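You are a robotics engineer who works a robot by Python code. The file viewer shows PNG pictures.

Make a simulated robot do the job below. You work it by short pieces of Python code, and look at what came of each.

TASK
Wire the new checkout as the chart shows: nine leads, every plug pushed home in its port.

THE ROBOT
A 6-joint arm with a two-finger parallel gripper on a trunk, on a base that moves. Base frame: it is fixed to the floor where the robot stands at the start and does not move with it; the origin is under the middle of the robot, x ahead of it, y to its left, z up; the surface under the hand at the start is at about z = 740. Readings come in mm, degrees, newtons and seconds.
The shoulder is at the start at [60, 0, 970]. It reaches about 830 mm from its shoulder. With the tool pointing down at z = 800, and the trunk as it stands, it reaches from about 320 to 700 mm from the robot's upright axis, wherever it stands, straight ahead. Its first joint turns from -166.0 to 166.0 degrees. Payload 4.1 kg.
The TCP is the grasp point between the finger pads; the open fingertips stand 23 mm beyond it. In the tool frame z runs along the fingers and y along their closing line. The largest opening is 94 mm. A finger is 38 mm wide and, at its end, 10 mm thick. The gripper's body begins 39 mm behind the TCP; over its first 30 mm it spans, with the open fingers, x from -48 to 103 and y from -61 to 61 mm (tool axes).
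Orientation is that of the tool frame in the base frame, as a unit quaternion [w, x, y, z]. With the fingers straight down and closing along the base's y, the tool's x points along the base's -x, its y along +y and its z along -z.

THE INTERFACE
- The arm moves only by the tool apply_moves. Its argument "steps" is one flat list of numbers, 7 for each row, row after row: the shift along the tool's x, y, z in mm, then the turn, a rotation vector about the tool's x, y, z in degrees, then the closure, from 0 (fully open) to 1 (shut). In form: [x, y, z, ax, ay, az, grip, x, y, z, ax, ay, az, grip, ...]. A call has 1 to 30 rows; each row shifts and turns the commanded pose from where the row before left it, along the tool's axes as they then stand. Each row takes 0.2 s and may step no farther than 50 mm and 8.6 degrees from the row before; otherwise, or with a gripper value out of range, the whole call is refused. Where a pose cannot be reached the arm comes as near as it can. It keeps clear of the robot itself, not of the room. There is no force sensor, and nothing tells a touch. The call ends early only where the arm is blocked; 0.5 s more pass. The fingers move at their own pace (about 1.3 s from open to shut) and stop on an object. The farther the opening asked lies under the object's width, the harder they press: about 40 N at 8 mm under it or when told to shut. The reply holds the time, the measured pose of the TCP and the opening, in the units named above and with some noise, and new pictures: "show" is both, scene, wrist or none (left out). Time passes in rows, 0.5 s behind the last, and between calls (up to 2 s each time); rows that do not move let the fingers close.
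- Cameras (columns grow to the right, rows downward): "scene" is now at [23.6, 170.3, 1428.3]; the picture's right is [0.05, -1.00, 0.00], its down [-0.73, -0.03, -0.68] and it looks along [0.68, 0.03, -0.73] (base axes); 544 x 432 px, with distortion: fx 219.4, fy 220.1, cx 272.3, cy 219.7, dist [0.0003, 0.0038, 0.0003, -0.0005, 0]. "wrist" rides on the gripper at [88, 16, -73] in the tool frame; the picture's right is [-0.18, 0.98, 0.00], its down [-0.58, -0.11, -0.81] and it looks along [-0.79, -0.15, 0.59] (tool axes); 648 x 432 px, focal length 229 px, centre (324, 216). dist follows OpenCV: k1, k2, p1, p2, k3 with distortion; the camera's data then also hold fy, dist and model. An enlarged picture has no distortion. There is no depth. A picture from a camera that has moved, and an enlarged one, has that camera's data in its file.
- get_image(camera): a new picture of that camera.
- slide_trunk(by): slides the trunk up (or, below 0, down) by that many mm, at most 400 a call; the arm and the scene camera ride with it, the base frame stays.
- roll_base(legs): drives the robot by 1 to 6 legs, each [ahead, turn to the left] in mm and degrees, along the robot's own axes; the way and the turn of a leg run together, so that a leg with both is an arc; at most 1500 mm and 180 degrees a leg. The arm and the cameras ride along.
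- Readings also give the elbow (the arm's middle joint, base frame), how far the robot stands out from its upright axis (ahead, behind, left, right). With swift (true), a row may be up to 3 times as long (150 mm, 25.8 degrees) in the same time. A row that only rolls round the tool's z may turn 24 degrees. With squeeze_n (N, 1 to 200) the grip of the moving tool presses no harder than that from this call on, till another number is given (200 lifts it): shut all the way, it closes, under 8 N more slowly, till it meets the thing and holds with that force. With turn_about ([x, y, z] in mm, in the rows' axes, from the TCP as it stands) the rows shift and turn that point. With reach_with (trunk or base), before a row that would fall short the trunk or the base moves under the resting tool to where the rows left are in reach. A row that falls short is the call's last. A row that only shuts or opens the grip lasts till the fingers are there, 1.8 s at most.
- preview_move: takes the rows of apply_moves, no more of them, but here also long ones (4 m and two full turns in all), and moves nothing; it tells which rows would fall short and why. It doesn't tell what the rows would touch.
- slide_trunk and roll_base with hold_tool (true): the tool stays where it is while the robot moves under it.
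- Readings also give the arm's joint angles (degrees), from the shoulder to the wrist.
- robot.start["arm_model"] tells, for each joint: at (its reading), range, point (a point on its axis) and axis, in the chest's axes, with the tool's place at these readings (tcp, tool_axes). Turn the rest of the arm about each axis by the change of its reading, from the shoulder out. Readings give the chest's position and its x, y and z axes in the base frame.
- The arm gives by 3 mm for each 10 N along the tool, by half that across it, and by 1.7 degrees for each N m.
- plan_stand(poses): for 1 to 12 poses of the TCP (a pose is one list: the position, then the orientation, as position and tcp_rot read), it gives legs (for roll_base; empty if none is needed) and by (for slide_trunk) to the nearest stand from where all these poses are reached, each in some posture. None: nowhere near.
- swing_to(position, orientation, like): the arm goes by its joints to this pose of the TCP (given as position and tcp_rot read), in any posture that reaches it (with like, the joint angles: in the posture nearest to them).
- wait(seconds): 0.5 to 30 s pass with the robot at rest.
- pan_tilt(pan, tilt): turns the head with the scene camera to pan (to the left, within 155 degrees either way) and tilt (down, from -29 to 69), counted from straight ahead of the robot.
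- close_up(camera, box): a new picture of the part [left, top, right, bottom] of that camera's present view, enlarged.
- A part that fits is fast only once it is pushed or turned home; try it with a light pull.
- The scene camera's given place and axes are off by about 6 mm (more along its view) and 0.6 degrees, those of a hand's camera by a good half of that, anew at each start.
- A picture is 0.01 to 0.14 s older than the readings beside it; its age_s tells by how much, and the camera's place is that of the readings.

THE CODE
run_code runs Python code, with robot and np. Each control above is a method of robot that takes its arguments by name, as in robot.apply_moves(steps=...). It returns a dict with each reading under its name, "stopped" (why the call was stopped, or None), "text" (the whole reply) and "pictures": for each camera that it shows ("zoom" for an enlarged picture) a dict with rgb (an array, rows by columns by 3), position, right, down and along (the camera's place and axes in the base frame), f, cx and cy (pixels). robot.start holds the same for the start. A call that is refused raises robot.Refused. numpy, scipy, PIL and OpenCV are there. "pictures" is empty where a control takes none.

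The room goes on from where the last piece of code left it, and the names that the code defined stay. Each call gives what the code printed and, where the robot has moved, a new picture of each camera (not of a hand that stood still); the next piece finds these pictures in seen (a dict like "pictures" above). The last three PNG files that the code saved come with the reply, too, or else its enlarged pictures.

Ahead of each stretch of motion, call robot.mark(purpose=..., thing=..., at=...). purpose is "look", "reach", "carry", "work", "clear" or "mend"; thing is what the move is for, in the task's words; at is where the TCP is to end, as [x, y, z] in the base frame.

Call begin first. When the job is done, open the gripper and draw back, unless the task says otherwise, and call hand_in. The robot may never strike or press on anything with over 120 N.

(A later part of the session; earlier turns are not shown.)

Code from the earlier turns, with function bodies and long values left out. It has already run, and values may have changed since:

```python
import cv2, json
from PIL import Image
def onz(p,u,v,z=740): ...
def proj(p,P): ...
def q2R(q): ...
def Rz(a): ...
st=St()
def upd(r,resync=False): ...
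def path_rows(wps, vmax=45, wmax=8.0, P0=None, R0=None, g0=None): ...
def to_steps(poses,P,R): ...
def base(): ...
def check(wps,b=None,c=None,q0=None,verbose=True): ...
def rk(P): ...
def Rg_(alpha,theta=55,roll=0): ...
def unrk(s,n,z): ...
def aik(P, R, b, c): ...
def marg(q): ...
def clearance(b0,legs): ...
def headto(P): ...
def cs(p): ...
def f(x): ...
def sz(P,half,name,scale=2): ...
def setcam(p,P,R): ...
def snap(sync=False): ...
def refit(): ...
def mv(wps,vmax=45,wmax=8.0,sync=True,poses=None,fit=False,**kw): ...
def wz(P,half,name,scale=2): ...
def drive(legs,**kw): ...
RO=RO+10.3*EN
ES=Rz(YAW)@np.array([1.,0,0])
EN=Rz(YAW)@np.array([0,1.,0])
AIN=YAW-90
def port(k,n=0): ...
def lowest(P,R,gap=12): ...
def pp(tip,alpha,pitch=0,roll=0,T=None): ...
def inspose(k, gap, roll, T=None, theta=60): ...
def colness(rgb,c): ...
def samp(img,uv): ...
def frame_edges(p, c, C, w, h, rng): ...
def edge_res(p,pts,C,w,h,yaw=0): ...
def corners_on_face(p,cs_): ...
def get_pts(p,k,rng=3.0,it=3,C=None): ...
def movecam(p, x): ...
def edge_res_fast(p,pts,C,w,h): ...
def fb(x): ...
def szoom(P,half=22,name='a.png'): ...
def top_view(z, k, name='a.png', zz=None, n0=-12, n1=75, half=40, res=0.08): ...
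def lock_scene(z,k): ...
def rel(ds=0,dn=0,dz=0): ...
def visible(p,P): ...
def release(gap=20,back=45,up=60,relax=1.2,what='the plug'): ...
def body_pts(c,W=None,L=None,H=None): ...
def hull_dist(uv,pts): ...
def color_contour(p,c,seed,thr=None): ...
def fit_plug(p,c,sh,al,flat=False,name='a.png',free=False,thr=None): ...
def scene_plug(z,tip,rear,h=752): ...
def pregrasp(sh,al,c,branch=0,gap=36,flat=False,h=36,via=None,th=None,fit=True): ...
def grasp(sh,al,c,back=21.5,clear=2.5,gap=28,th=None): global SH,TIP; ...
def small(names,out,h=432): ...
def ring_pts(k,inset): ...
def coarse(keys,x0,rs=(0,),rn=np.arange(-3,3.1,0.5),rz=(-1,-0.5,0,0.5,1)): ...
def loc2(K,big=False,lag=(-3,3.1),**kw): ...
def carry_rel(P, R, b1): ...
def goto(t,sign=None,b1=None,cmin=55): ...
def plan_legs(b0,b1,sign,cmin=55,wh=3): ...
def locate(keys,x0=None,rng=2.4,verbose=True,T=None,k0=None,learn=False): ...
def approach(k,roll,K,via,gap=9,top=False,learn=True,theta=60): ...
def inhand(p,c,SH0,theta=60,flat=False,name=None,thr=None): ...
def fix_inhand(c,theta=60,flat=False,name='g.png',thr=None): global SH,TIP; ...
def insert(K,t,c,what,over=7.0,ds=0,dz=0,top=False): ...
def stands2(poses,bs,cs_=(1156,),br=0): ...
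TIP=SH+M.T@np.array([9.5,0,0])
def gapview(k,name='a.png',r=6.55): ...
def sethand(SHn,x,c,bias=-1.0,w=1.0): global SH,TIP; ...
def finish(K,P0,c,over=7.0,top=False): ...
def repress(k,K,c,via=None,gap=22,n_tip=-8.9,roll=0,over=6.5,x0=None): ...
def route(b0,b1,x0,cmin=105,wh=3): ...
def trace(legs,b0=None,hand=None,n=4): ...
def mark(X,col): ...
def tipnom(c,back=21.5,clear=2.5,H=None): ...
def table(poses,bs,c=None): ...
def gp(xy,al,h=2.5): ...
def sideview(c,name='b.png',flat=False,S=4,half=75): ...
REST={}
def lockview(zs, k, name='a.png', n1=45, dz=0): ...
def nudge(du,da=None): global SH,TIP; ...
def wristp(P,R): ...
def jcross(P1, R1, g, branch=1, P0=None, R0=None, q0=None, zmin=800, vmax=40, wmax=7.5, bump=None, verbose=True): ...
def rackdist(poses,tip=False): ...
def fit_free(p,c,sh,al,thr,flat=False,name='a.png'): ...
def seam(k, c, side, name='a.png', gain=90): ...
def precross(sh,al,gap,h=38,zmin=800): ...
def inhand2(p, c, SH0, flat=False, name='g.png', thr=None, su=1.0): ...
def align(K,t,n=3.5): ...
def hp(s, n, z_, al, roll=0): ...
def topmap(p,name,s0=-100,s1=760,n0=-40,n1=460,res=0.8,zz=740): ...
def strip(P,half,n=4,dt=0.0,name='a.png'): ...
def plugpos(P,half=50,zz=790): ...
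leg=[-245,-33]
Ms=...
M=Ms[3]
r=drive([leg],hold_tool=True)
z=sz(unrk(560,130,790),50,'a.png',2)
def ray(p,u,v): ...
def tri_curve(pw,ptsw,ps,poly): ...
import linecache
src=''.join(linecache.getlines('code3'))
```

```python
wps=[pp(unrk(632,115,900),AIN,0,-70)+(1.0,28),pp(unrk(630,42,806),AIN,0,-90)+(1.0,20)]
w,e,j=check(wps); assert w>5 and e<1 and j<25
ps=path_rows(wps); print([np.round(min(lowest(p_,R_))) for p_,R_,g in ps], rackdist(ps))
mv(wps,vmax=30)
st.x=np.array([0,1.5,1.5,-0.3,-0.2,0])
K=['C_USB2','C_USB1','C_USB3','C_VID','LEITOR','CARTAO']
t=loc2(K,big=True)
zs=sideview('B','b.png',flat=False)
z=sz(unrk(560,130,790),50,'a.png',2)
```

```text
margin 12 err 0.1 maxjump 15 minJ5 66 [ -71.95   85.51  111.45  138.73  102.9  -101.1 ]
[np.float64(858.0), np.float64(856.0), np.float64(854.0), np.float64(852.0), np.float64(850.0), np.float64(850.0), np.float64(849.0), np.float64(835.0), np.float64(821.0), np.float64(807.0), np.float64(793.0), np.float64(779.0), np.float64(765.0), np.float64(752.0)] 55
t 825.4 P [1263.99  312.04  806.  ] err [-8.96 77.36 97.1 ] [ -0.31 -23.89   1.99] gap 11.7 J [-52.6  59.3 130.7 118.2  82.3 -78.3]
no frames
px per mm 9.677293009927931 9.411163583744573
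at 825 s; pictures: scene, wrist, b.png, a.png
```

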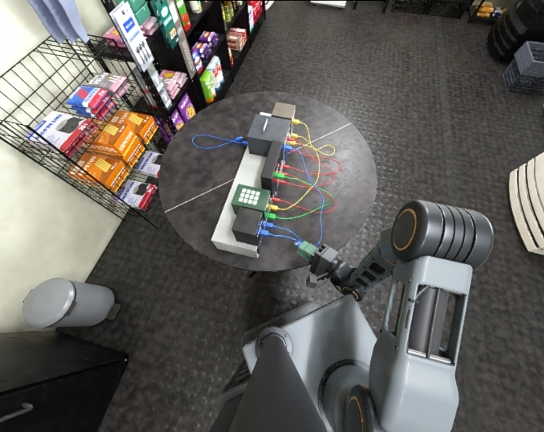

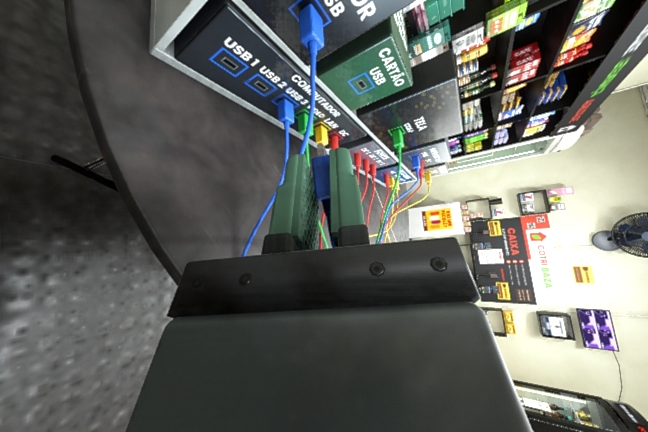

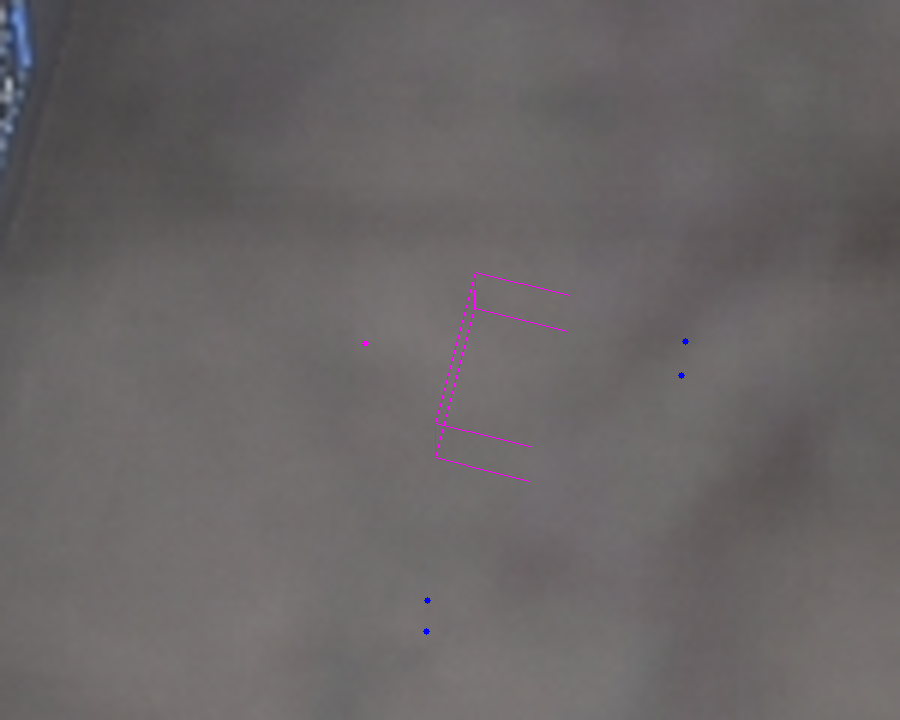

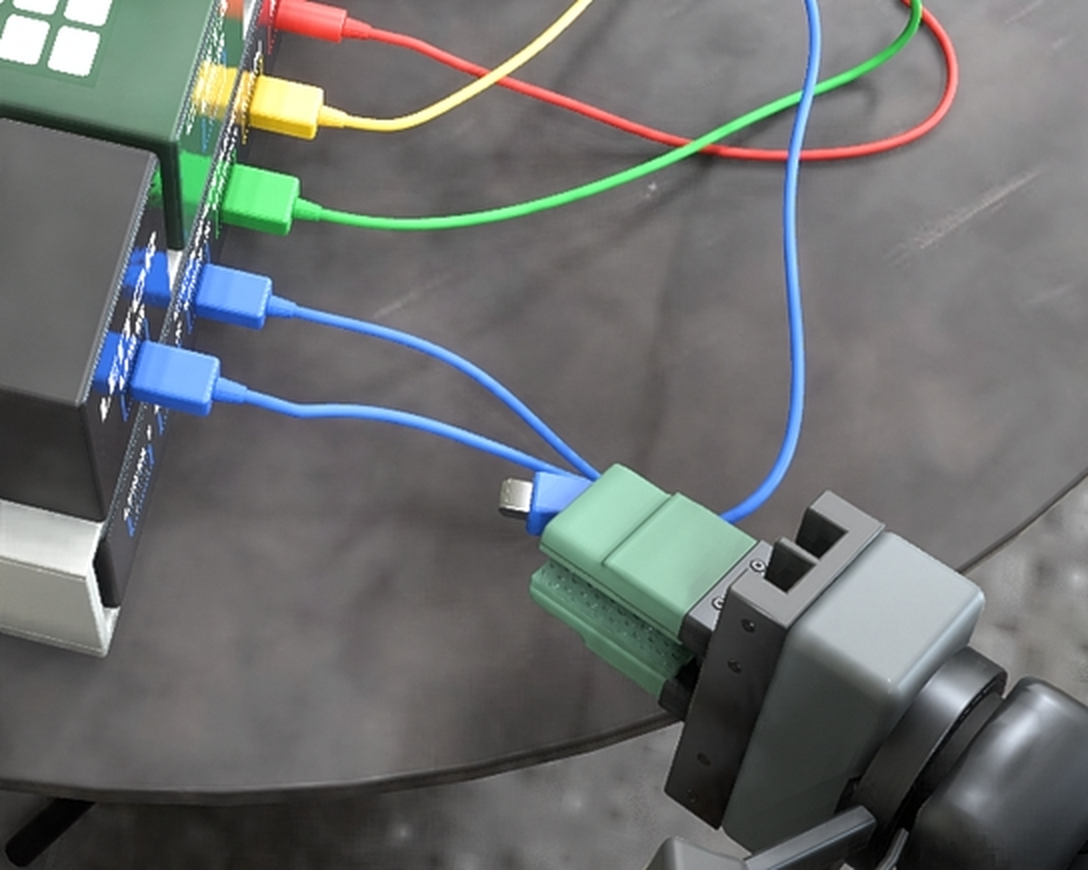

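```python
def run_poses(poses,show='none',**kw):
    r=None
    for i in range(0,len(poses),30):
        ch=poses[i:i+30]
        r=robot.apply_moves(steps=to_steps(ch,st.P,st.R),show=show if i+30>=len(poses) else 'none',**kw)
        st.P,st.R,st.g=ch[-1][0].copy(),ch[-1][1].copy(),ch[-1][2]
        upd(r)
        if r['stopped'] or 'out of reach' in r['text']:
            print('STOPPED',r['stopped']); print(r['text']); upd(r,True); return r
    return r
upd(st.last,True); st.hist=[]; snap(True); refit()
print(rk(st.P+st.R@TIP))
def prev(wps,vmax=30):
    ps=path_rows(wps,vmax); r=robot.preview_move(steps=to_steps(ps[:30],st.P,st.R)); print(len(ps),r['text'][:700]); return 'every row' in r['text']
for tgt in (inspose('C_USB2',-16,-90),inspose('C_USB2',10,-90),inspose('C_USB2',35,-90),pp(unrk(600,35,800),AIN,0,-90),pp(unrk(615,40,806),AIN,0,-90),pp(unrk(630,42,806),AIN,0,-90)):
    r=robot.preview_move(steps=to_steps([tgt+(1.0,)],st.P,st.R)); print(rk(tgt[0]+tgt[1]@TIP).round(),r['text'][:500])
```

```text
refit n=1 [-0.28 -0.8  -0.5  -0.05  0.06  0.11]
[619.85 118.08 893.93]
[573. -16. 791.] would fall short: row 1 (row 1: the arm would meet the robot's body; short by 174.0 mm and 23.0 degrees; another posture of the arm reaches the last pose; with reach_with the robot looks for a place from which the rows are in reach)
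[573.  10. 791.] would fall short: row 1 (row 1: the arm would meet the robot's body; short by 153.0 mm and 23.0 degrees; another posture of the arm reaches the last pose; with reach_with the robot looks for a place from which the rows are in reach)
[573.  35. 791.] would fall short: row 1 (row 1: the arm would meet the robot's body; short by 136.0 mm and 22.0 degrees; another posture of the arm reaches the last pose; with reach_with the robot looks for a place from which the rows are in reach)
[600.  35. 800.] would fall short: row 1 (row 1: the arm would meet the robot's body; short by 128.0 mm and 23.0 degrees; another posture of the arm reaches the last pose; with reach_with the robot looks for a place from which the rows are in reach)
[615.  40. 806.] would fall short: row 1 (row 1: the arm would meet the robot's body; short by 121.0 mm and 23.0 degrees; another posture of the arm reaches the last pose; with reach_with the robot looks for a place from which the rows are in reach)
[630.  42. 806.] would fall short: row 1 (row 1: the arm would meet the robot's body; short by 120.0 mm and 23.0 degrees; another posture of the arm reaches the last pose; with reach_with the robot looks for a place from which the rows are in reach)
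at 825 s; pictures: scene, wrist
```

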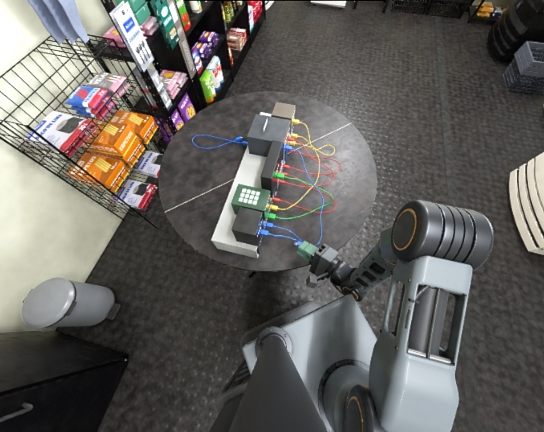

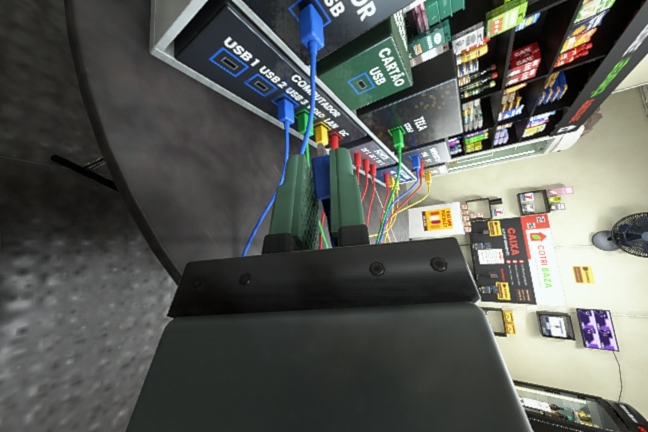

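```python
def pv(tg):
    r=robot.preview_move(steps=to_steps([t_[:2]+(1.0,) for t_ in tg],st.P,st.R)); return r['text']
pre=[pp(unrk(520,100,890),AIN,0,-60),pp(unrk(520,40,800),AIN,0,-90)]
for s_,n_,z_ in ((573,-16,791),(573,10,791),(573,35,791),(590,35,800),(605,35,800),(620,35,800),(635,35,800),(620,20,860),(620,45,860),(620,45,900)):
    print(s_,n_,z_,pv(pre+[pp(unrk(s_,n_,z_),AIN,0,-90)])[:160])
```

```text
573 -16 791 every row is in reach
573 10 791 every row is in reach
573 35 791 every row is in reach
590 35 800 every row is in reach
605 35 800 every row is in reach
620 35 800 every row is in reach
635 35 800 every row is in reach
620 20 860 every row is in reach
620 45 860 every row is in reach
620 45 900 every row is in reach
at 825 s; pictures: scene, wrist
```

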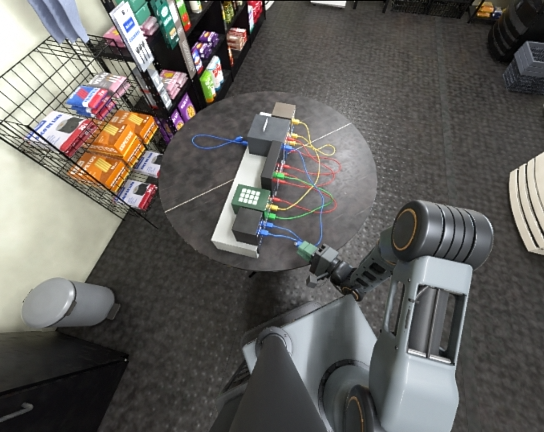

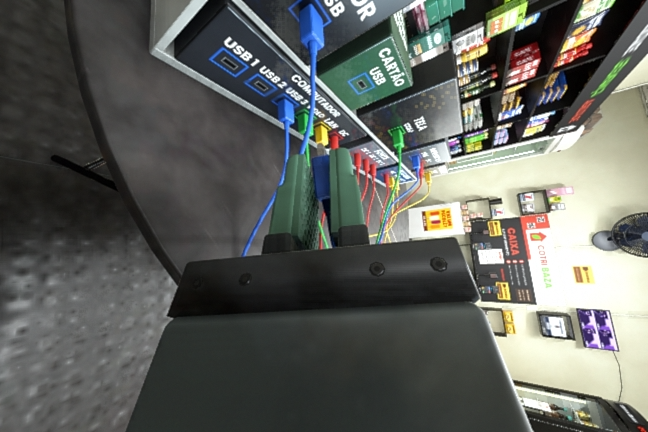

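```python
for wps in ([pp(unrk(625,70,880),AIN,0,-68)+(1.0,20),pp(unrk(628,40,806),AIN,0,-90)+(1.0,18)],
            [pp(unrk(622,80,885),AIN,0,-66)+(1.0,20),pp(unrk(626,50,850),AIN,0,-75)+(1.0,18),pp(unrk(626,38,806),AIN,0,-90)+(1.0,18)]):
    ps=path_rows(wps,30); print(prev(wps),[np.round(min(lowest(p_,R_))) for p_,R_,g in ps], rackdist(ps)); check(wps)
```

```text
8 would fall short: row 1, 2, 3, 4, 5, 6, 7, 8 (row 1: the arm would meet the robot's body; short by 14.0 mm and 1.0 degrees; another posture of the arm reaches the last pose; with reach_with the robot looks for a place from which the rows are in reach)
False [np.float64(840.0), np.float64(835.0), np.float64(830.0), np.float64(813.0), np.float64(798.0), np.float64(782.0), np.float64(767.0), np.float64(752.0)] 53
margin 12 err 0.0 maxjump 5 minJ5 84 [ -72.24   85.42  111.1   139.09  102.62 -100.73]
8 would fall short: row 1, 2, 3, 4, 5, 6, 7, 8 (row 1: the arm would meet the robot's body; short by 18.0 mm and 1.0 degrees; another posture of the arm reaches the last pose; with reach_with the robot looks for a place from which the rows are in reach)
False [np.float64(840.0), np.float64(835.0), np.float64(823.0), np.float64(810.0), np.float64(798.0), np.float64(782.0), np.float64(767.0), np.float64(752.0)] 51
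margin 13 err 0.0 maxjump 6 minJ5 84 [ -72.51   85.34  110.74  139.42  102.34 -100.38]
at 825 s; pictures: scene, wrist
```

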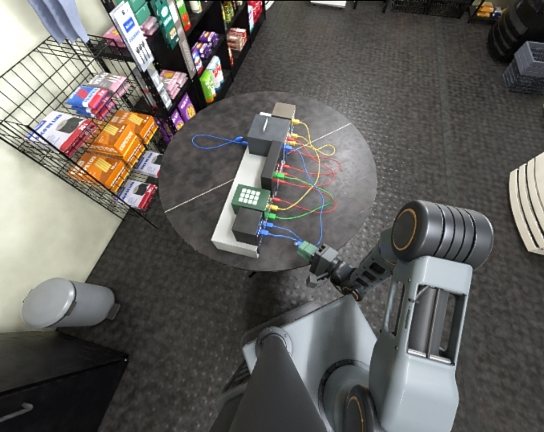

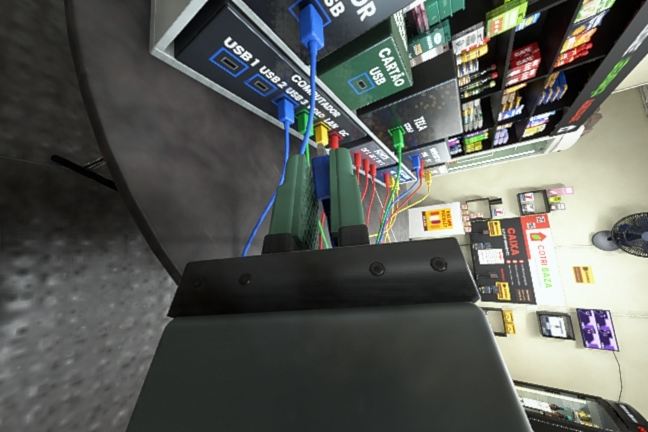

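```python
T0=rk(st.P+st.R@TIP); 
Mh=st.R@Rg_(0,60).T; roll0=np.degrees(np.arctan2(Mh[2,1],Mh[2,2])); al0=np.degrees(np.arctan2(Mh[1,0],Mh[0,0])); print(roll0,al0)
for name,d in dict(ms=(-10,0,0,0,0),ps=(10,0,0,0,0),mn=(0,-10,0,0,0),pn=(0,10,0,0,0),dn=(0,0,-10,0,0),up=(0,0,10,0,0),rm=(0,0,0,-5,0),rp=(0,0,0,5,0),ap=(0,0,0,0,3),am=(0,0,0,0,-3),zero=(0,0,0,0,0)).items():
    print(name,pv([pp(unrk(*(T0+d[:3])),al0+d[4],0,roll0+d[3])])[:130])
```

```text
-66.11765582610975 -91.28594662748638
ms every row is in reach
ps would fall short: row 1 (row 1: the arm would meet the robot's body; short by 9.0 mm and 1.0 degrees; the last pose is in reach wi
mn would fall short: row 1 (row 1: the arm would meet the robot's body; short by 7.0 mm and 1.0 degrees; the last pose is in reach wi
pn every row is in reach
dn every row is in reach
up every row is in reach
rm every row is in reach
rp every row is in reach
ap every row is in reach
am every row is in reach
zero every row is in reach
at 825 s; pictures: scene, wrist
```

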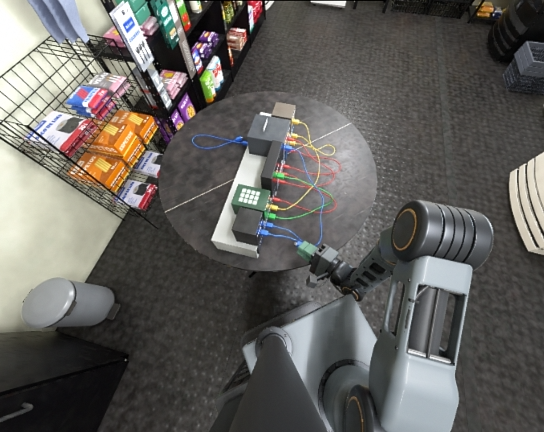

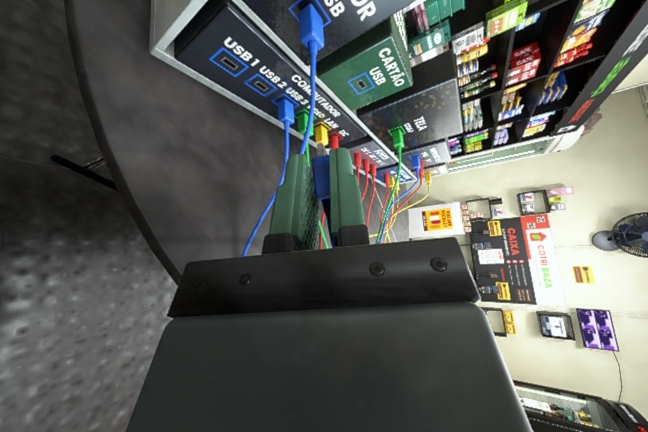

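```python
cands=[[(618,118,850,-80),(616,100,812,-90),(610,40,804,-90)],
       [(614,115,850,-80),(612,95,812,-90),(608,40,804,-90)],
       [(612,118,850,-85),(610,110,808,-90),(606,40,804,-90)],
       [(616,122,860,-90),(614,115,808,-90),(610,40,804,-90)],
       [(606,112,860,-90),(604,100,808,-90),(604,40,804,-90)]]
for cnd in cands:
    wps=[pp(unrk(*c_[:3]),AIN,0,c_[3])+(1.0,20) for c_ in cnd]; print(cnd); prev(wps); check(wps)
```

```text
[(618, 118, 850, -80), (616, 100, 812, -90), (610, 40, 804, -90)]
10 would fall short: row 1, 2, 3, 4, 5, 6, 7, 8, 9, 10 (row 1: the arm would meet the robot's body; short by 11.0 mm and 4.0 degrees; another posture of the arm reaches the last pose; with reach_with the robot looks for a place from which the rows are in reach)
margin 15 err 0.0 maxjump 6 minJ5 86 [-70.92  85.3  108.32 138.15 100.22 -99.04]
[(614, 115, 850, -80), (612, 95, 812, -90), (608, 40, 804, -90)]
9 would fall short: row 1, 2, 3, 4, 5, 6, 7, 8, 9 (row 1: the arm would meet the robot's body; short by 10.0 mm and 3.0 degrees; another posture of the arm reaches the last pose; with reach_with the robot looks for a place from which the rows are in reach)
margin 15 err 0.0 maxjump 6 minJ5 86 [-70.78  85.26 108.04 138.05  99.96 -98.85]
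[(612, 118, 850, -85), (610, 110, 808, -90), (606, 40, 804, -90)]
10 would fall short: row 1, 2, 3, 4, 5, 6, 7, 8, 9, 10 (row 1: the arm would meet the robot's body; short by 11.0 mm and 4.0 degrees; another posture of the arm reaches the last pose; with reach_with the robot looks for a place from which the rows are in reach)
margin 15 err 0.0 maxjump 8 minJ5 87 [-70.64  85.21 107.76 137.95  99.7  -98.65]
[(616, 122, 860, -90), (614, 115, 808, -90), (610, 40, 804, -90)]
10 would fall short: row 1, 2, 3, 4, 5, 6, 7, 8, 9, 10 (row 1: the arm would meet the robot's body; short by 10.0 mm and 6.0 degrees; another posture of the arm reaches the last pose; with reach_with the robot looks for a place from which the rows are in reach)
margin 15 err 0.0 maxjump 10 minJ5 88 [-70.92  85.3  108.32 138.15 100.22 -99.04]
[(606, 112, 860, -90), (604, 100, 808, -90), (604, 40, 804, -90)]
10 would fall short: row 1, 2, 3, 4, 5, 6, 7, 8, 9, 10 (row 1: the arm would meet the robot's body; short by 9.0 mm and 5.0 degrees; another posture of the arm reaches the last pose; with reach_with the robot looks for a place from which the rows are in reach)
margin 15 err 0.0 maxjump 9 minJ5 88 [-70.51  85.17 107.48 137.85  99.44 -98.46]
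at 825 s; pictures: scene, wrist
```

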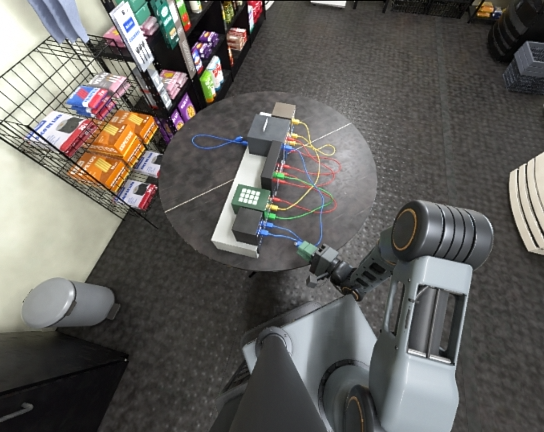

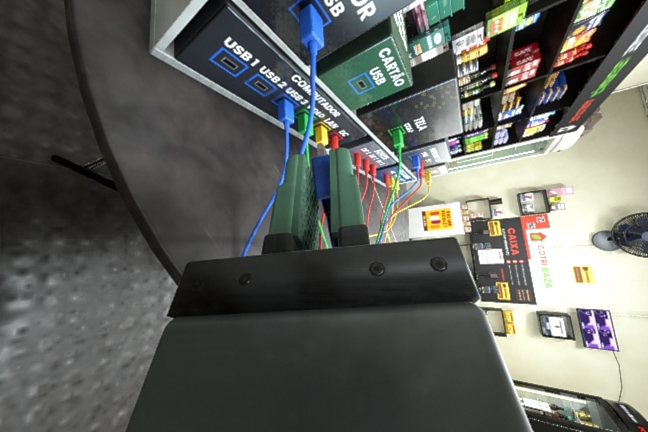

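```python
pw=robot.get_image(camera='wrist')['pictures']['wrist']
cM=setcam(pw,np.array([1106.0,461.3,899.7]),q2R([0.402,0.753,-0.409,0.323]))
print('foot',onz(cM,10,232,15),'base corner',onz(cM,38,295,200),onz(cM,38,295,250))
p=cs(robot.get_image(camera='scene')['pictures']['scene'])
b=base()
for zc in (1050,1100,1150,1200):
    X=onz(p,350,296,zc); print(zc,(Rz(b[2]).T@(X-[b[0],b[1],0])).round())
# map of free poses, entered from the -s side in short rows
def free(s_,n_,z_,r_):
    wps=[pp(unrk(560,118,894),al0,0,-66)+(1.0,),pp(unrk(540,n_,z_),AIN,0,r_)+(1.0,),pp(unrk(s_,n_,z_),AIN,0,r_)+(1.0,)]
    ps=path_rows(wps,20)
    r=robot.preview_move(steps=to_steps(ps[:30],st.P,st.R)); 
    return 'every row' in r['text']
for z_,r_ in ((880,-66),(850,-80),(806,-90)):
    for n_ in (120,90,60,35,10,-16):
        print(z_,n_,[s_ for s_ in (573,590,600,610,620,635) if free(s_,n_,z_,r_)])
```

```text
foot [2040.71  686.65   15.  ] base corner [1735.63  797.37  200.  ] [1698.02  778.35  250.  ]
1050 [ 144.  197. 1050.]
1100 [ 126.  200. 1100.]
1150 [ 109.  202. 1150.]
1200 [  92.  205. 1200.]
880 120 [573, 590, 600, 610]
880 90 [573, 590, 600]
880 60 [573, 590, 600, 610, 620]
880 35 [573, 590, 600, 610, 620, 635]
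880 10 [573, 590, 600, 610, 620, 635]
880 -16 [573, 590, 600, 610, 620, 635]
850 120 [573, 590, 600, 610]
850 90 [573, 590, 600]
850 60 [573, 590, 600, 610, 620]
850 35 [573, 590, 600, 610, 620, 635]
850 10 [573, 590, 600, 610, 620, 635]
850 -16 [573, 590, 600, 610, 620, 635]
806 120 [573, 590, 600, 610, 620, 635]
806 90 [573, 590, 600, 610, 620]
806 60 [573, 590, 600, 610, 620, 635]
806 35 [573, 590, 600, 610, 620, 635]
806 10 [573, 590, 600, 610, 620, 635]
806 -16 [573, 590, 600, 610, 620, 635]
at 825 s; pictures: scene, wrist
```

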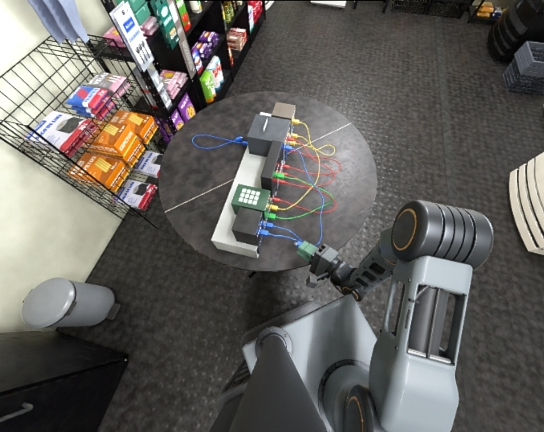

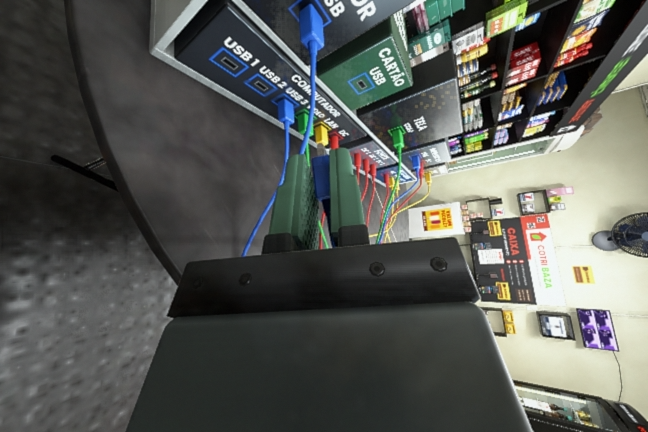

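```python
cnd=[(610,126,882,-70),(610,122,812,-90),(612,40,804,-90)]
wps=[pp(unrk(*c_[:3]),AIN,0,c_[3])+(1.0,20) for c_ in cnd]
okp=prev(wps); check(wps)
if okp:
    mv(wps,vmax=30)
    st.x=np.array([0,1.5,1.5,-0.3,-0.2,0])
    t=loc2(K,big=True)
    zs=sideview('B','b.png',flat=False)
    z=sz(unrk(560,130,790),50,'a.png',2)
```

```text
10 every row is in reach
margin 15 err 0.0 maxjump 6 minJ5 86 [-71.05  85.35 108.59 138.25 100.48 -99.24]
t 828.2 P [1245.9   311.13  804.  ] err [-0.81  2.84  1.74] [ 0.4  -0.24 -0.18] gap 11.7 J [-69.9  84.8 109.  137.6  99.8 -99.3]
frames [('C_USB2', 84), ('C_USB1', 84), ('C_USB3', 68), ('C_VID', 17), ('LEITOR', 62), ('CARTAO', 84)] rms 0.12 x [-2.54  4.45  3.69  0.55 -0.4  -0.04] TIP [36.42 44.71 15.46]
px per mm 9.58018788959799 9.192388155425117
at 828 s; pictures: scene, wrist, b.png, a.png
```

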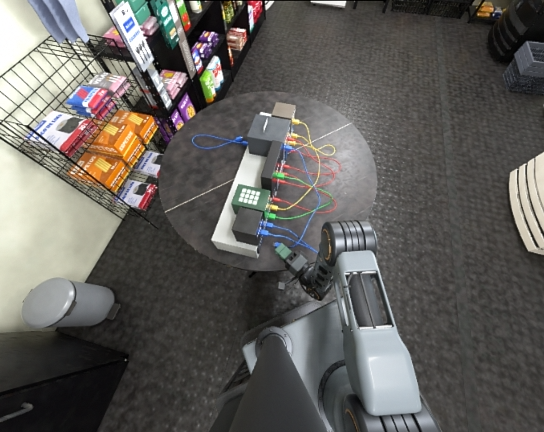

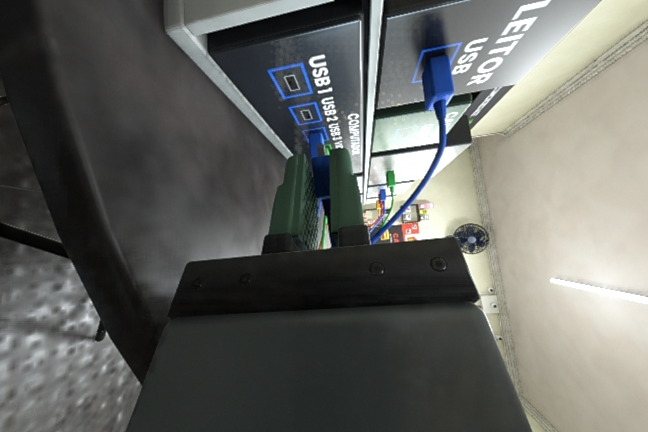

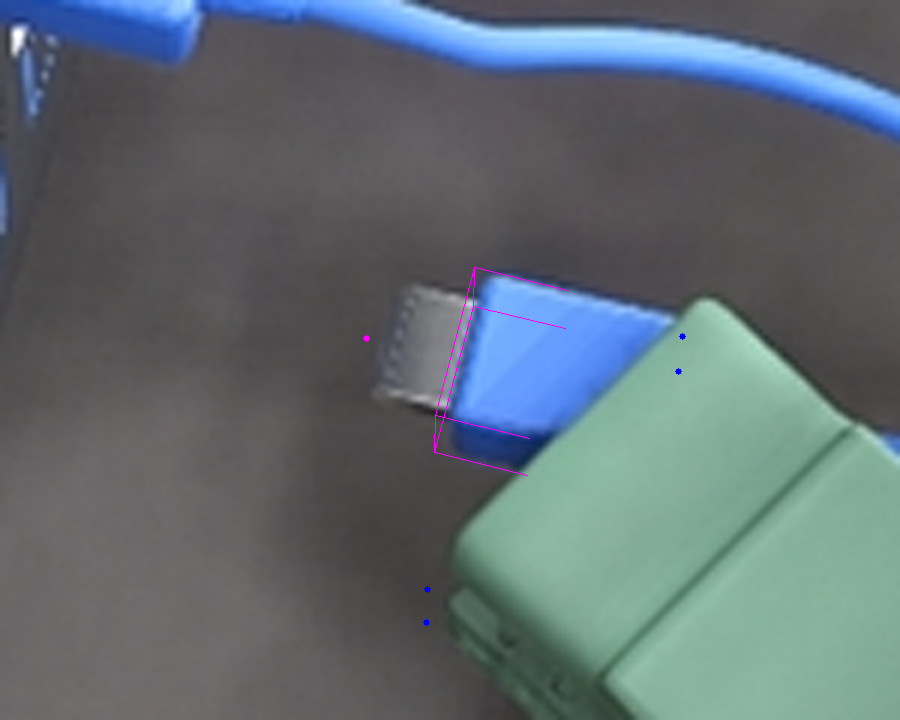

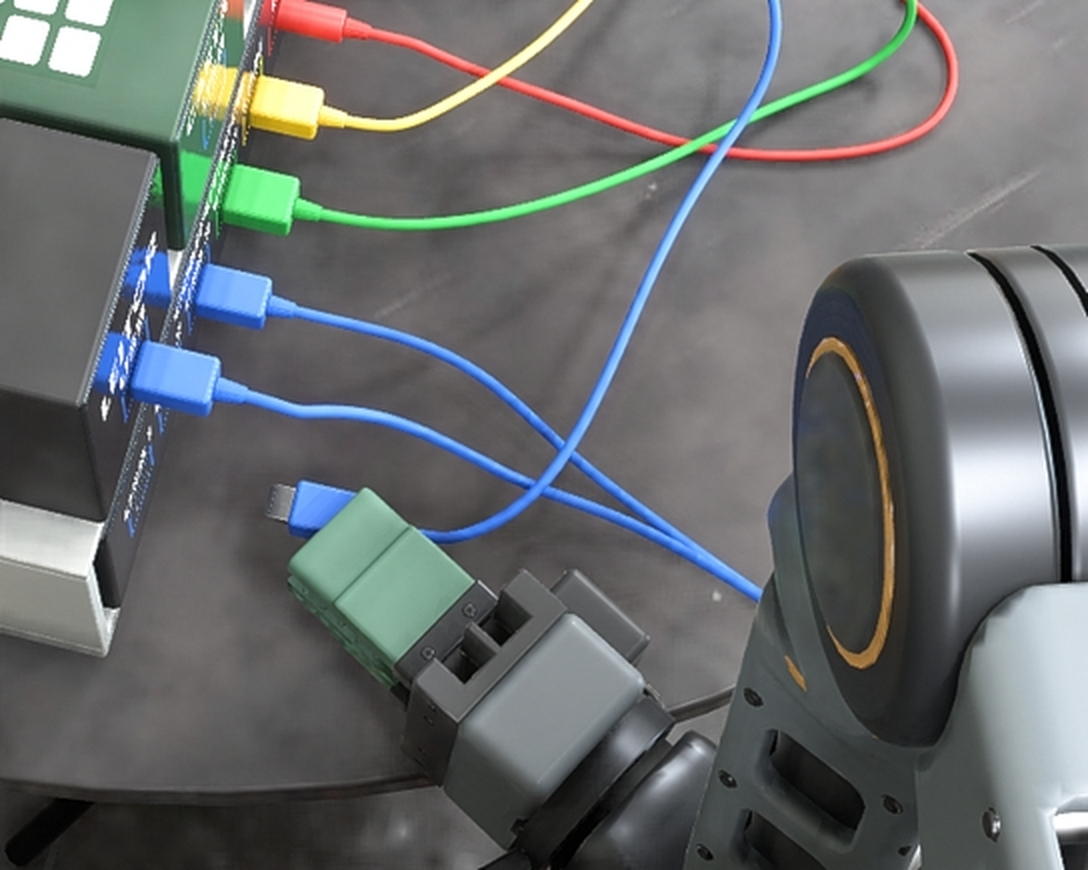

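```python
def sprofile(zs,s_c,n_rng,zc,c='B',half=16):
    S,N=np.meshgrid(np.arange(-half,half,0.05)+s_c,np.linspace(*n_rng,12))
    X=RO+S[...,None]*ES+N[...,None]*EN+[0,0,zc]
    uv=proj(zs,X.reshape(-1,3)).reshape(S.shape+(2,)).astype(np.float32)-0.5
    im=cv2.remap(zs['rgb'],uv[...,0],uv[...,1],cv2.INTER_LINEAR).astype(float)
    b_=(im[...,2]-im[...,0]).mean(0); s_=S[0]
    i=np.where(b_>45)[0]; i=i[(i>0)&(i<len(s_)-1)]
    # half-height crossings at each side
    def edge(i0,d):
        inner=b_[np.clip(i0+d*25,0,len(b_)-1)]; outer=b_[np.clip(i0-d*30,0,len(b_)-1)]; lv=(inner+outer)/2
        j=i0-d*30
        while b_[j]<lv: j+=d
        return s_[j]
    a,b2=edge(i[0],1),edge(i[-1],-1); return a,b2,(a+b2)/2,b2-a
tipv=rk(st.vP+st.vR@TIP); print('wrist says tip',tipv)
for rep in range(2):
    p=robot.get_image(camera='scene')['pictures']['scene']; uv=proj(cs(p),unrk(565,30,800))
    zs=cs(robot.close_up(camera='scene',box=[int(uv[0]-45),int(uv[1]-36),int(uv[0]+46),int(uv[1]+36)])['pictures']['zoom'])
    print('USB3',np.round(sprofile(zs,533.5,(10,20),790.7),2))
    print('LEIT',np.round(sprofile(zs,602.3,(10,20),881.7),2))
    print('held',np.round(sprofile(zs,tipv[0],(tipv[1]+9.5+1.5,tipv[1]+9.5+4),tipv[2]),2))
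def topm(zs,zc,name,s0=500,s1=640,n0=-10,n1=90,res=0.1):
    S,N=np.meshgrid(np.arange(s1,s0,-res),np.arange(n0,n1,res)); X=RO+S[...,None]*ES+N[...,None]*EN+[0,0,zc]
    uv=proj(zs,X.reshape(-1,3)).reshape(S.shape+(2,)).astype(np.float32)-0.5
    im=cv2.remap(zs['rgb'],uv[...,0],uv[...,1],cv2.INTER_CUBIC)
    for s_ in range(int(s0),int(s1),10):
        u=int((s1-s_)/res); cv2.line(im,(u,0),(u,25),(0,255,255),1); cv2.putText(im,str(s_),(u-14,40),0,0.45,(0,255,255),1)
    for n_ in range(0,n1,10):
        v=int((n_-n0)/res); cv2.line(im,(0,v),(20,v),(0,255,255),1); cv2.putText(im,str(n_),(22,v+5),0,0.45,(0,255,255),1)
    Image.fromarray(im).save(name)
topm(zs,tipv[2],'a.png')
```

```text
wrist says tip [609.54  44.71 806.14]
USB3 [524.6  545.95 535.28  21.35]
LEIT [594.1 614.9 604.5  20.8]
held [602.24 622.39 612.32  20.15]
USB3 [524.6  545.95 535.28  21.35]
LEIT [594.1 614.9 604.5  20.8]
held [602.24 622.34 612.29  20.1 ]
at 828 s; pictures: a.png
```

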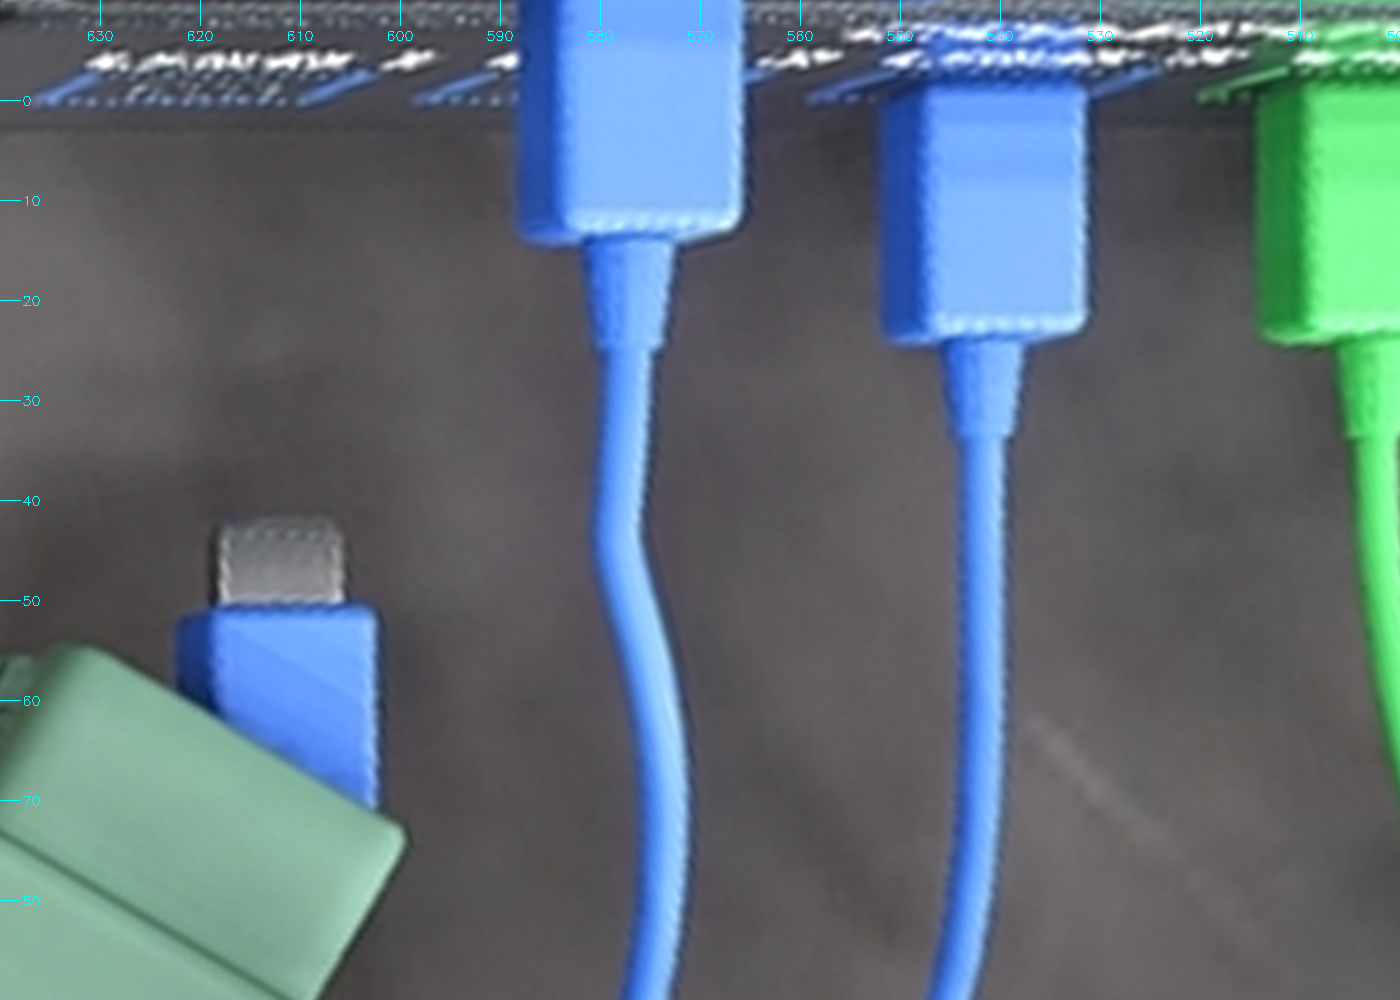

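```python
nudge(0.5)
t=rk(st.vP+st.vR@TIP)-rk(port('C_USB2')); print(t)
wps=[(rel(-t[0],20-t[1],-t[2]+3),None,1.0,16),(rel(-t[0],7-t[1],-t[2]),None,1.0,8)]
assert prev(wps)
mv(wps,sync=False)
t=loc2(K)
wz(port('C_USB2',5),54,'w.png',1)
z=sz(unrk(570,90,790),36,'a.png',2)
```

```text
[36.87 44.89 15.44]
5 every row is in reach
t 829.7 P [1206.82  275.52  788.56] err [-0.87  2.02  2.64] [ 0.3  -0.25 -0.17] gap 11.7 J [-74.5  87.   98.6 142.7  94.1 -93.4]
frames [('C_USB2', 78), ('C_USB1', 84), ('LEITOR', 58), ('CARTAO', 69)] rms 0.14 x [-1.53  4.53  4.55  0.48 -0.42  0.04] TIP [1.12 6.86 0.92]
at 830 s; pictures: scene, wrist, w.png, a.png
```

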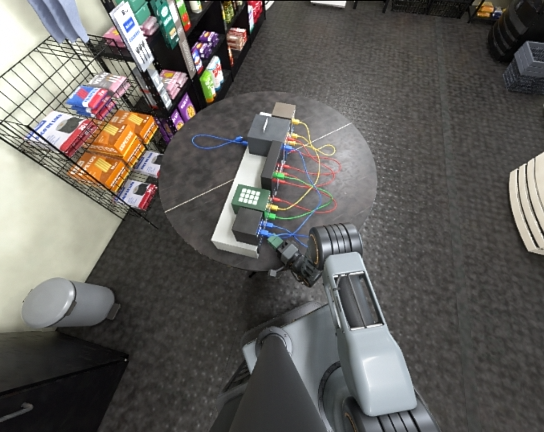

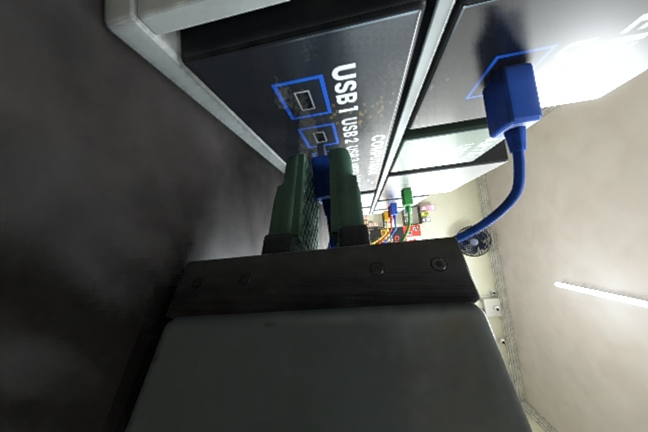

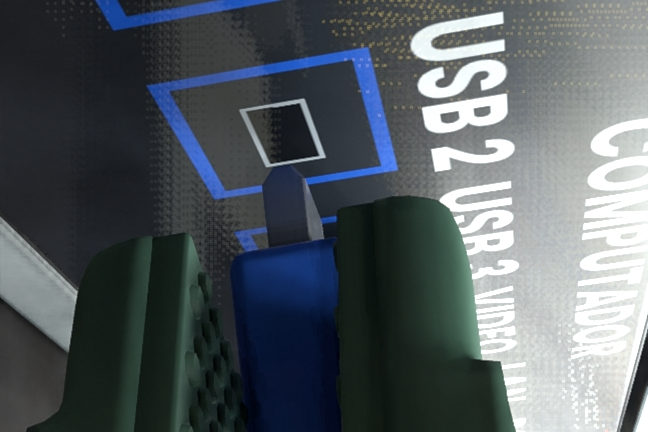

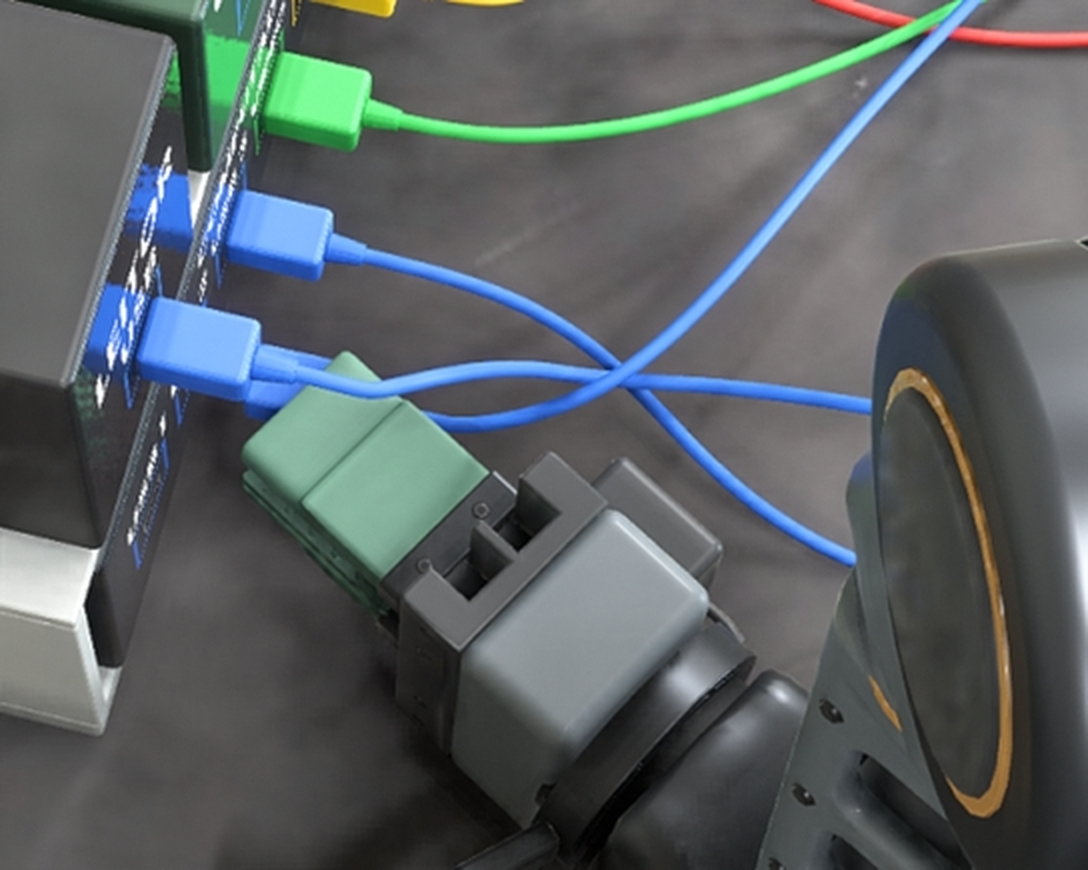

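```python
K=['C_USB2','C_USB1','LEITOR','CARTAO']
ok=insert(K,t,'B','the blue plug in COMPUTADOR USB 2')
print(ok)
seam('C_USB2','B',1,'b.png')
```

```text
t 830.9 P [1204.95  263.25  787.64] err [-0.46  5.2   3.65] [ 0.21 -0.09 -0.42] gap 11.7 J [-76.1  87.1  97.8 144.6  93.7 -92.8]
frames [('C_USB1', 84), ('LEITOR', 41), ('CARTAO', 55)] rms 0.19 x [-1.02  7.35  4.81  0.41 -0.34 -0.21] TIP [ 0.19 -2.09  0.5 ]
t 832.0 P [1204.32  252.77  787.64] err [-0.64  9.55  3.25] [ 0.25 -0.24 -0.8 ] gap 11.7 J [-77.4  87.2  97.3 146.3  93.4 -92.4]
frames [('C_USB1', 84), ('LEITOR', 41)] rms 0.25 x [-1.19 10.3   4.68  0.36 -0.31 -0.57] TIP [-0.36 -8.77  0.49]
t 832.9 P [1204.83  261.29  787.64] err [-1.1   0.87  2.6 ] [ 0.31 -0.14  0.28] gap 11.7 J [-76.4  87.1  97.1 144.4  93.1 -92.5]
frames [('C_USB1', 84), ('LEITOR', 41)] rms 0.24 x [-1.97  3.69  4.69  0.46 -0.28  0.21] TIP [-0.33 -8.73  0.46]
depth pressed -8.77, pulled -8.73
True
at 833 s; pictures: scene, wrist, a.png, b.png
```

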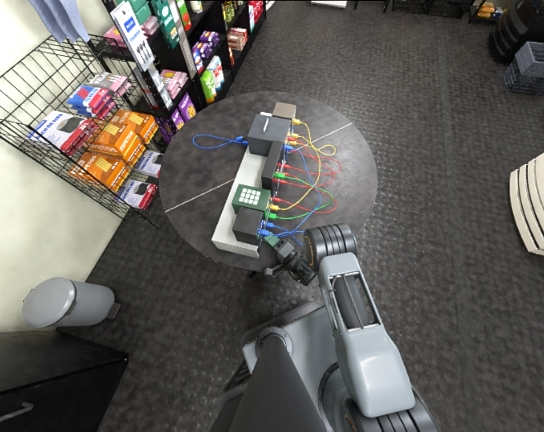

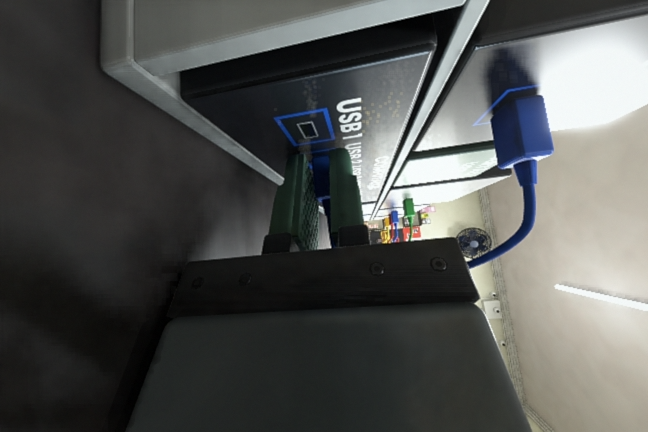

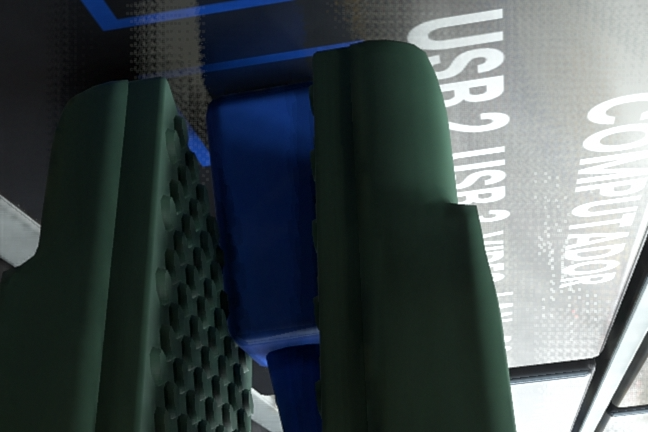

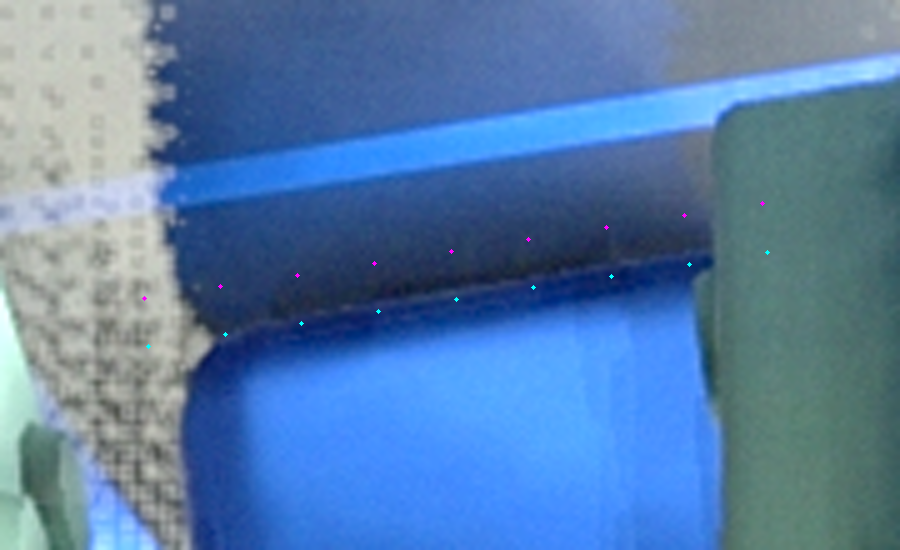

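```python
p=cs(robot.get_image(camera='scene')['pictures']['scene'])
z=cs(robot.close_up(camera='scene',box=[0,100,272,316])['pictures']['zoom'])
Image.fromarray(z['rgb']).resize((1088,864),Image.LANCZOS).save('a.png')
z2=cs(robot.close_up(camera='scene',box=[0,216,272,432])['pictures']['zoom'])
Image.fromarray(z2['rgb']).resize((1088,864),Image.LANCZOS).save('b.png')
res=[]
for nm in ('c1','c2'):
    g_=gp(REST[nm][0][:2],REST[nm][1],2.3)
    for c in (1156,1050,950):
        for x_ in range(1250,1560,30):
            for y_ in range(-260,420,40):
                for h_ in range(90,271,20):
                    b=np.array([x_,y_,h_],float)
                    if np.hypot(*(b[:2]-g_[0][:2]))>860: continue
                    s=aik(*g_,b,c)
                    if not s: continue
                    m=max(marg(s[0]),marg(s[1]))
                    if m<8: continue
                    cl=clearance(b,[[1,0]])
                    if min(cl)>40: res.append((round(m),nm,c,x_,y_,h_,cl))
res.sort(key=lambda r:-r[0]); print(len(res))
for r_ in res[:25]: print(r_)
```

```text
414
(55, 'c2', 950, 1310, -260, 190, (95, 106))
(54, 'c2', 950, 1250, -260, 130, (184, 44))
(54, 'c2', 950, 1280, -260, 170, (135, 78))
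(54, 'c2', 950, 1280, -220, 190, (52, 62))
(54, 'c2', 950, 1310, -260, 170, (163, 73))
(53, 'c2', 950, 1250, -260, 170, (108, 83))
(53, 'c2', 950, 1280, -260, 130, (203, 63))
(53, 'c2', 950, 1280, -260, 190, (67, 101))
(53, 'c2', 950, 1310, -220, 190, (80, 67))
(52, 'c2', 1050, 1250, -220, 170, (92, 44))
(51, 'c2', 1050, 1250, -260, 170, (108, 83))
(51, 'c2', 950, 1250, -220, 170, (92, 44))
(51, 'c2', 950, 1310, -260, 130, (222, 83))
(50, 'c2', 1050, 1250, -260, 130, (184, 44))
(49, 'c2', 950, 1340, -220, 190, (109, 72))
(48, 'c2', 1050, 1280, -260, 170, (135, 78))
(48, 'c2', 1050, 1280, -220, 190, (52, 62))
(48, 'c2', 950, 1310, -220, 130, (192, 52))
(48, 'c2', 950, 1340, -260, 170, (191, 68))
(47, 'c2', 1050, 1280, -260, 190, (67, 101))
(46, 'c2', 1050, 1280, -260, 130, (203, 63))
(46, 'c2', 950, 1340, -260, 190, (122, 111))
(45, 'c2', 950, 1340, -220, 210, (43, 75))
(44, 'c1', 950, 1400, -140, 130, (193, 49))
(44, 'c2', 1050, 1310, -260, 170, (163, 73))
at 833 s; pictures: a.png, b.png
```

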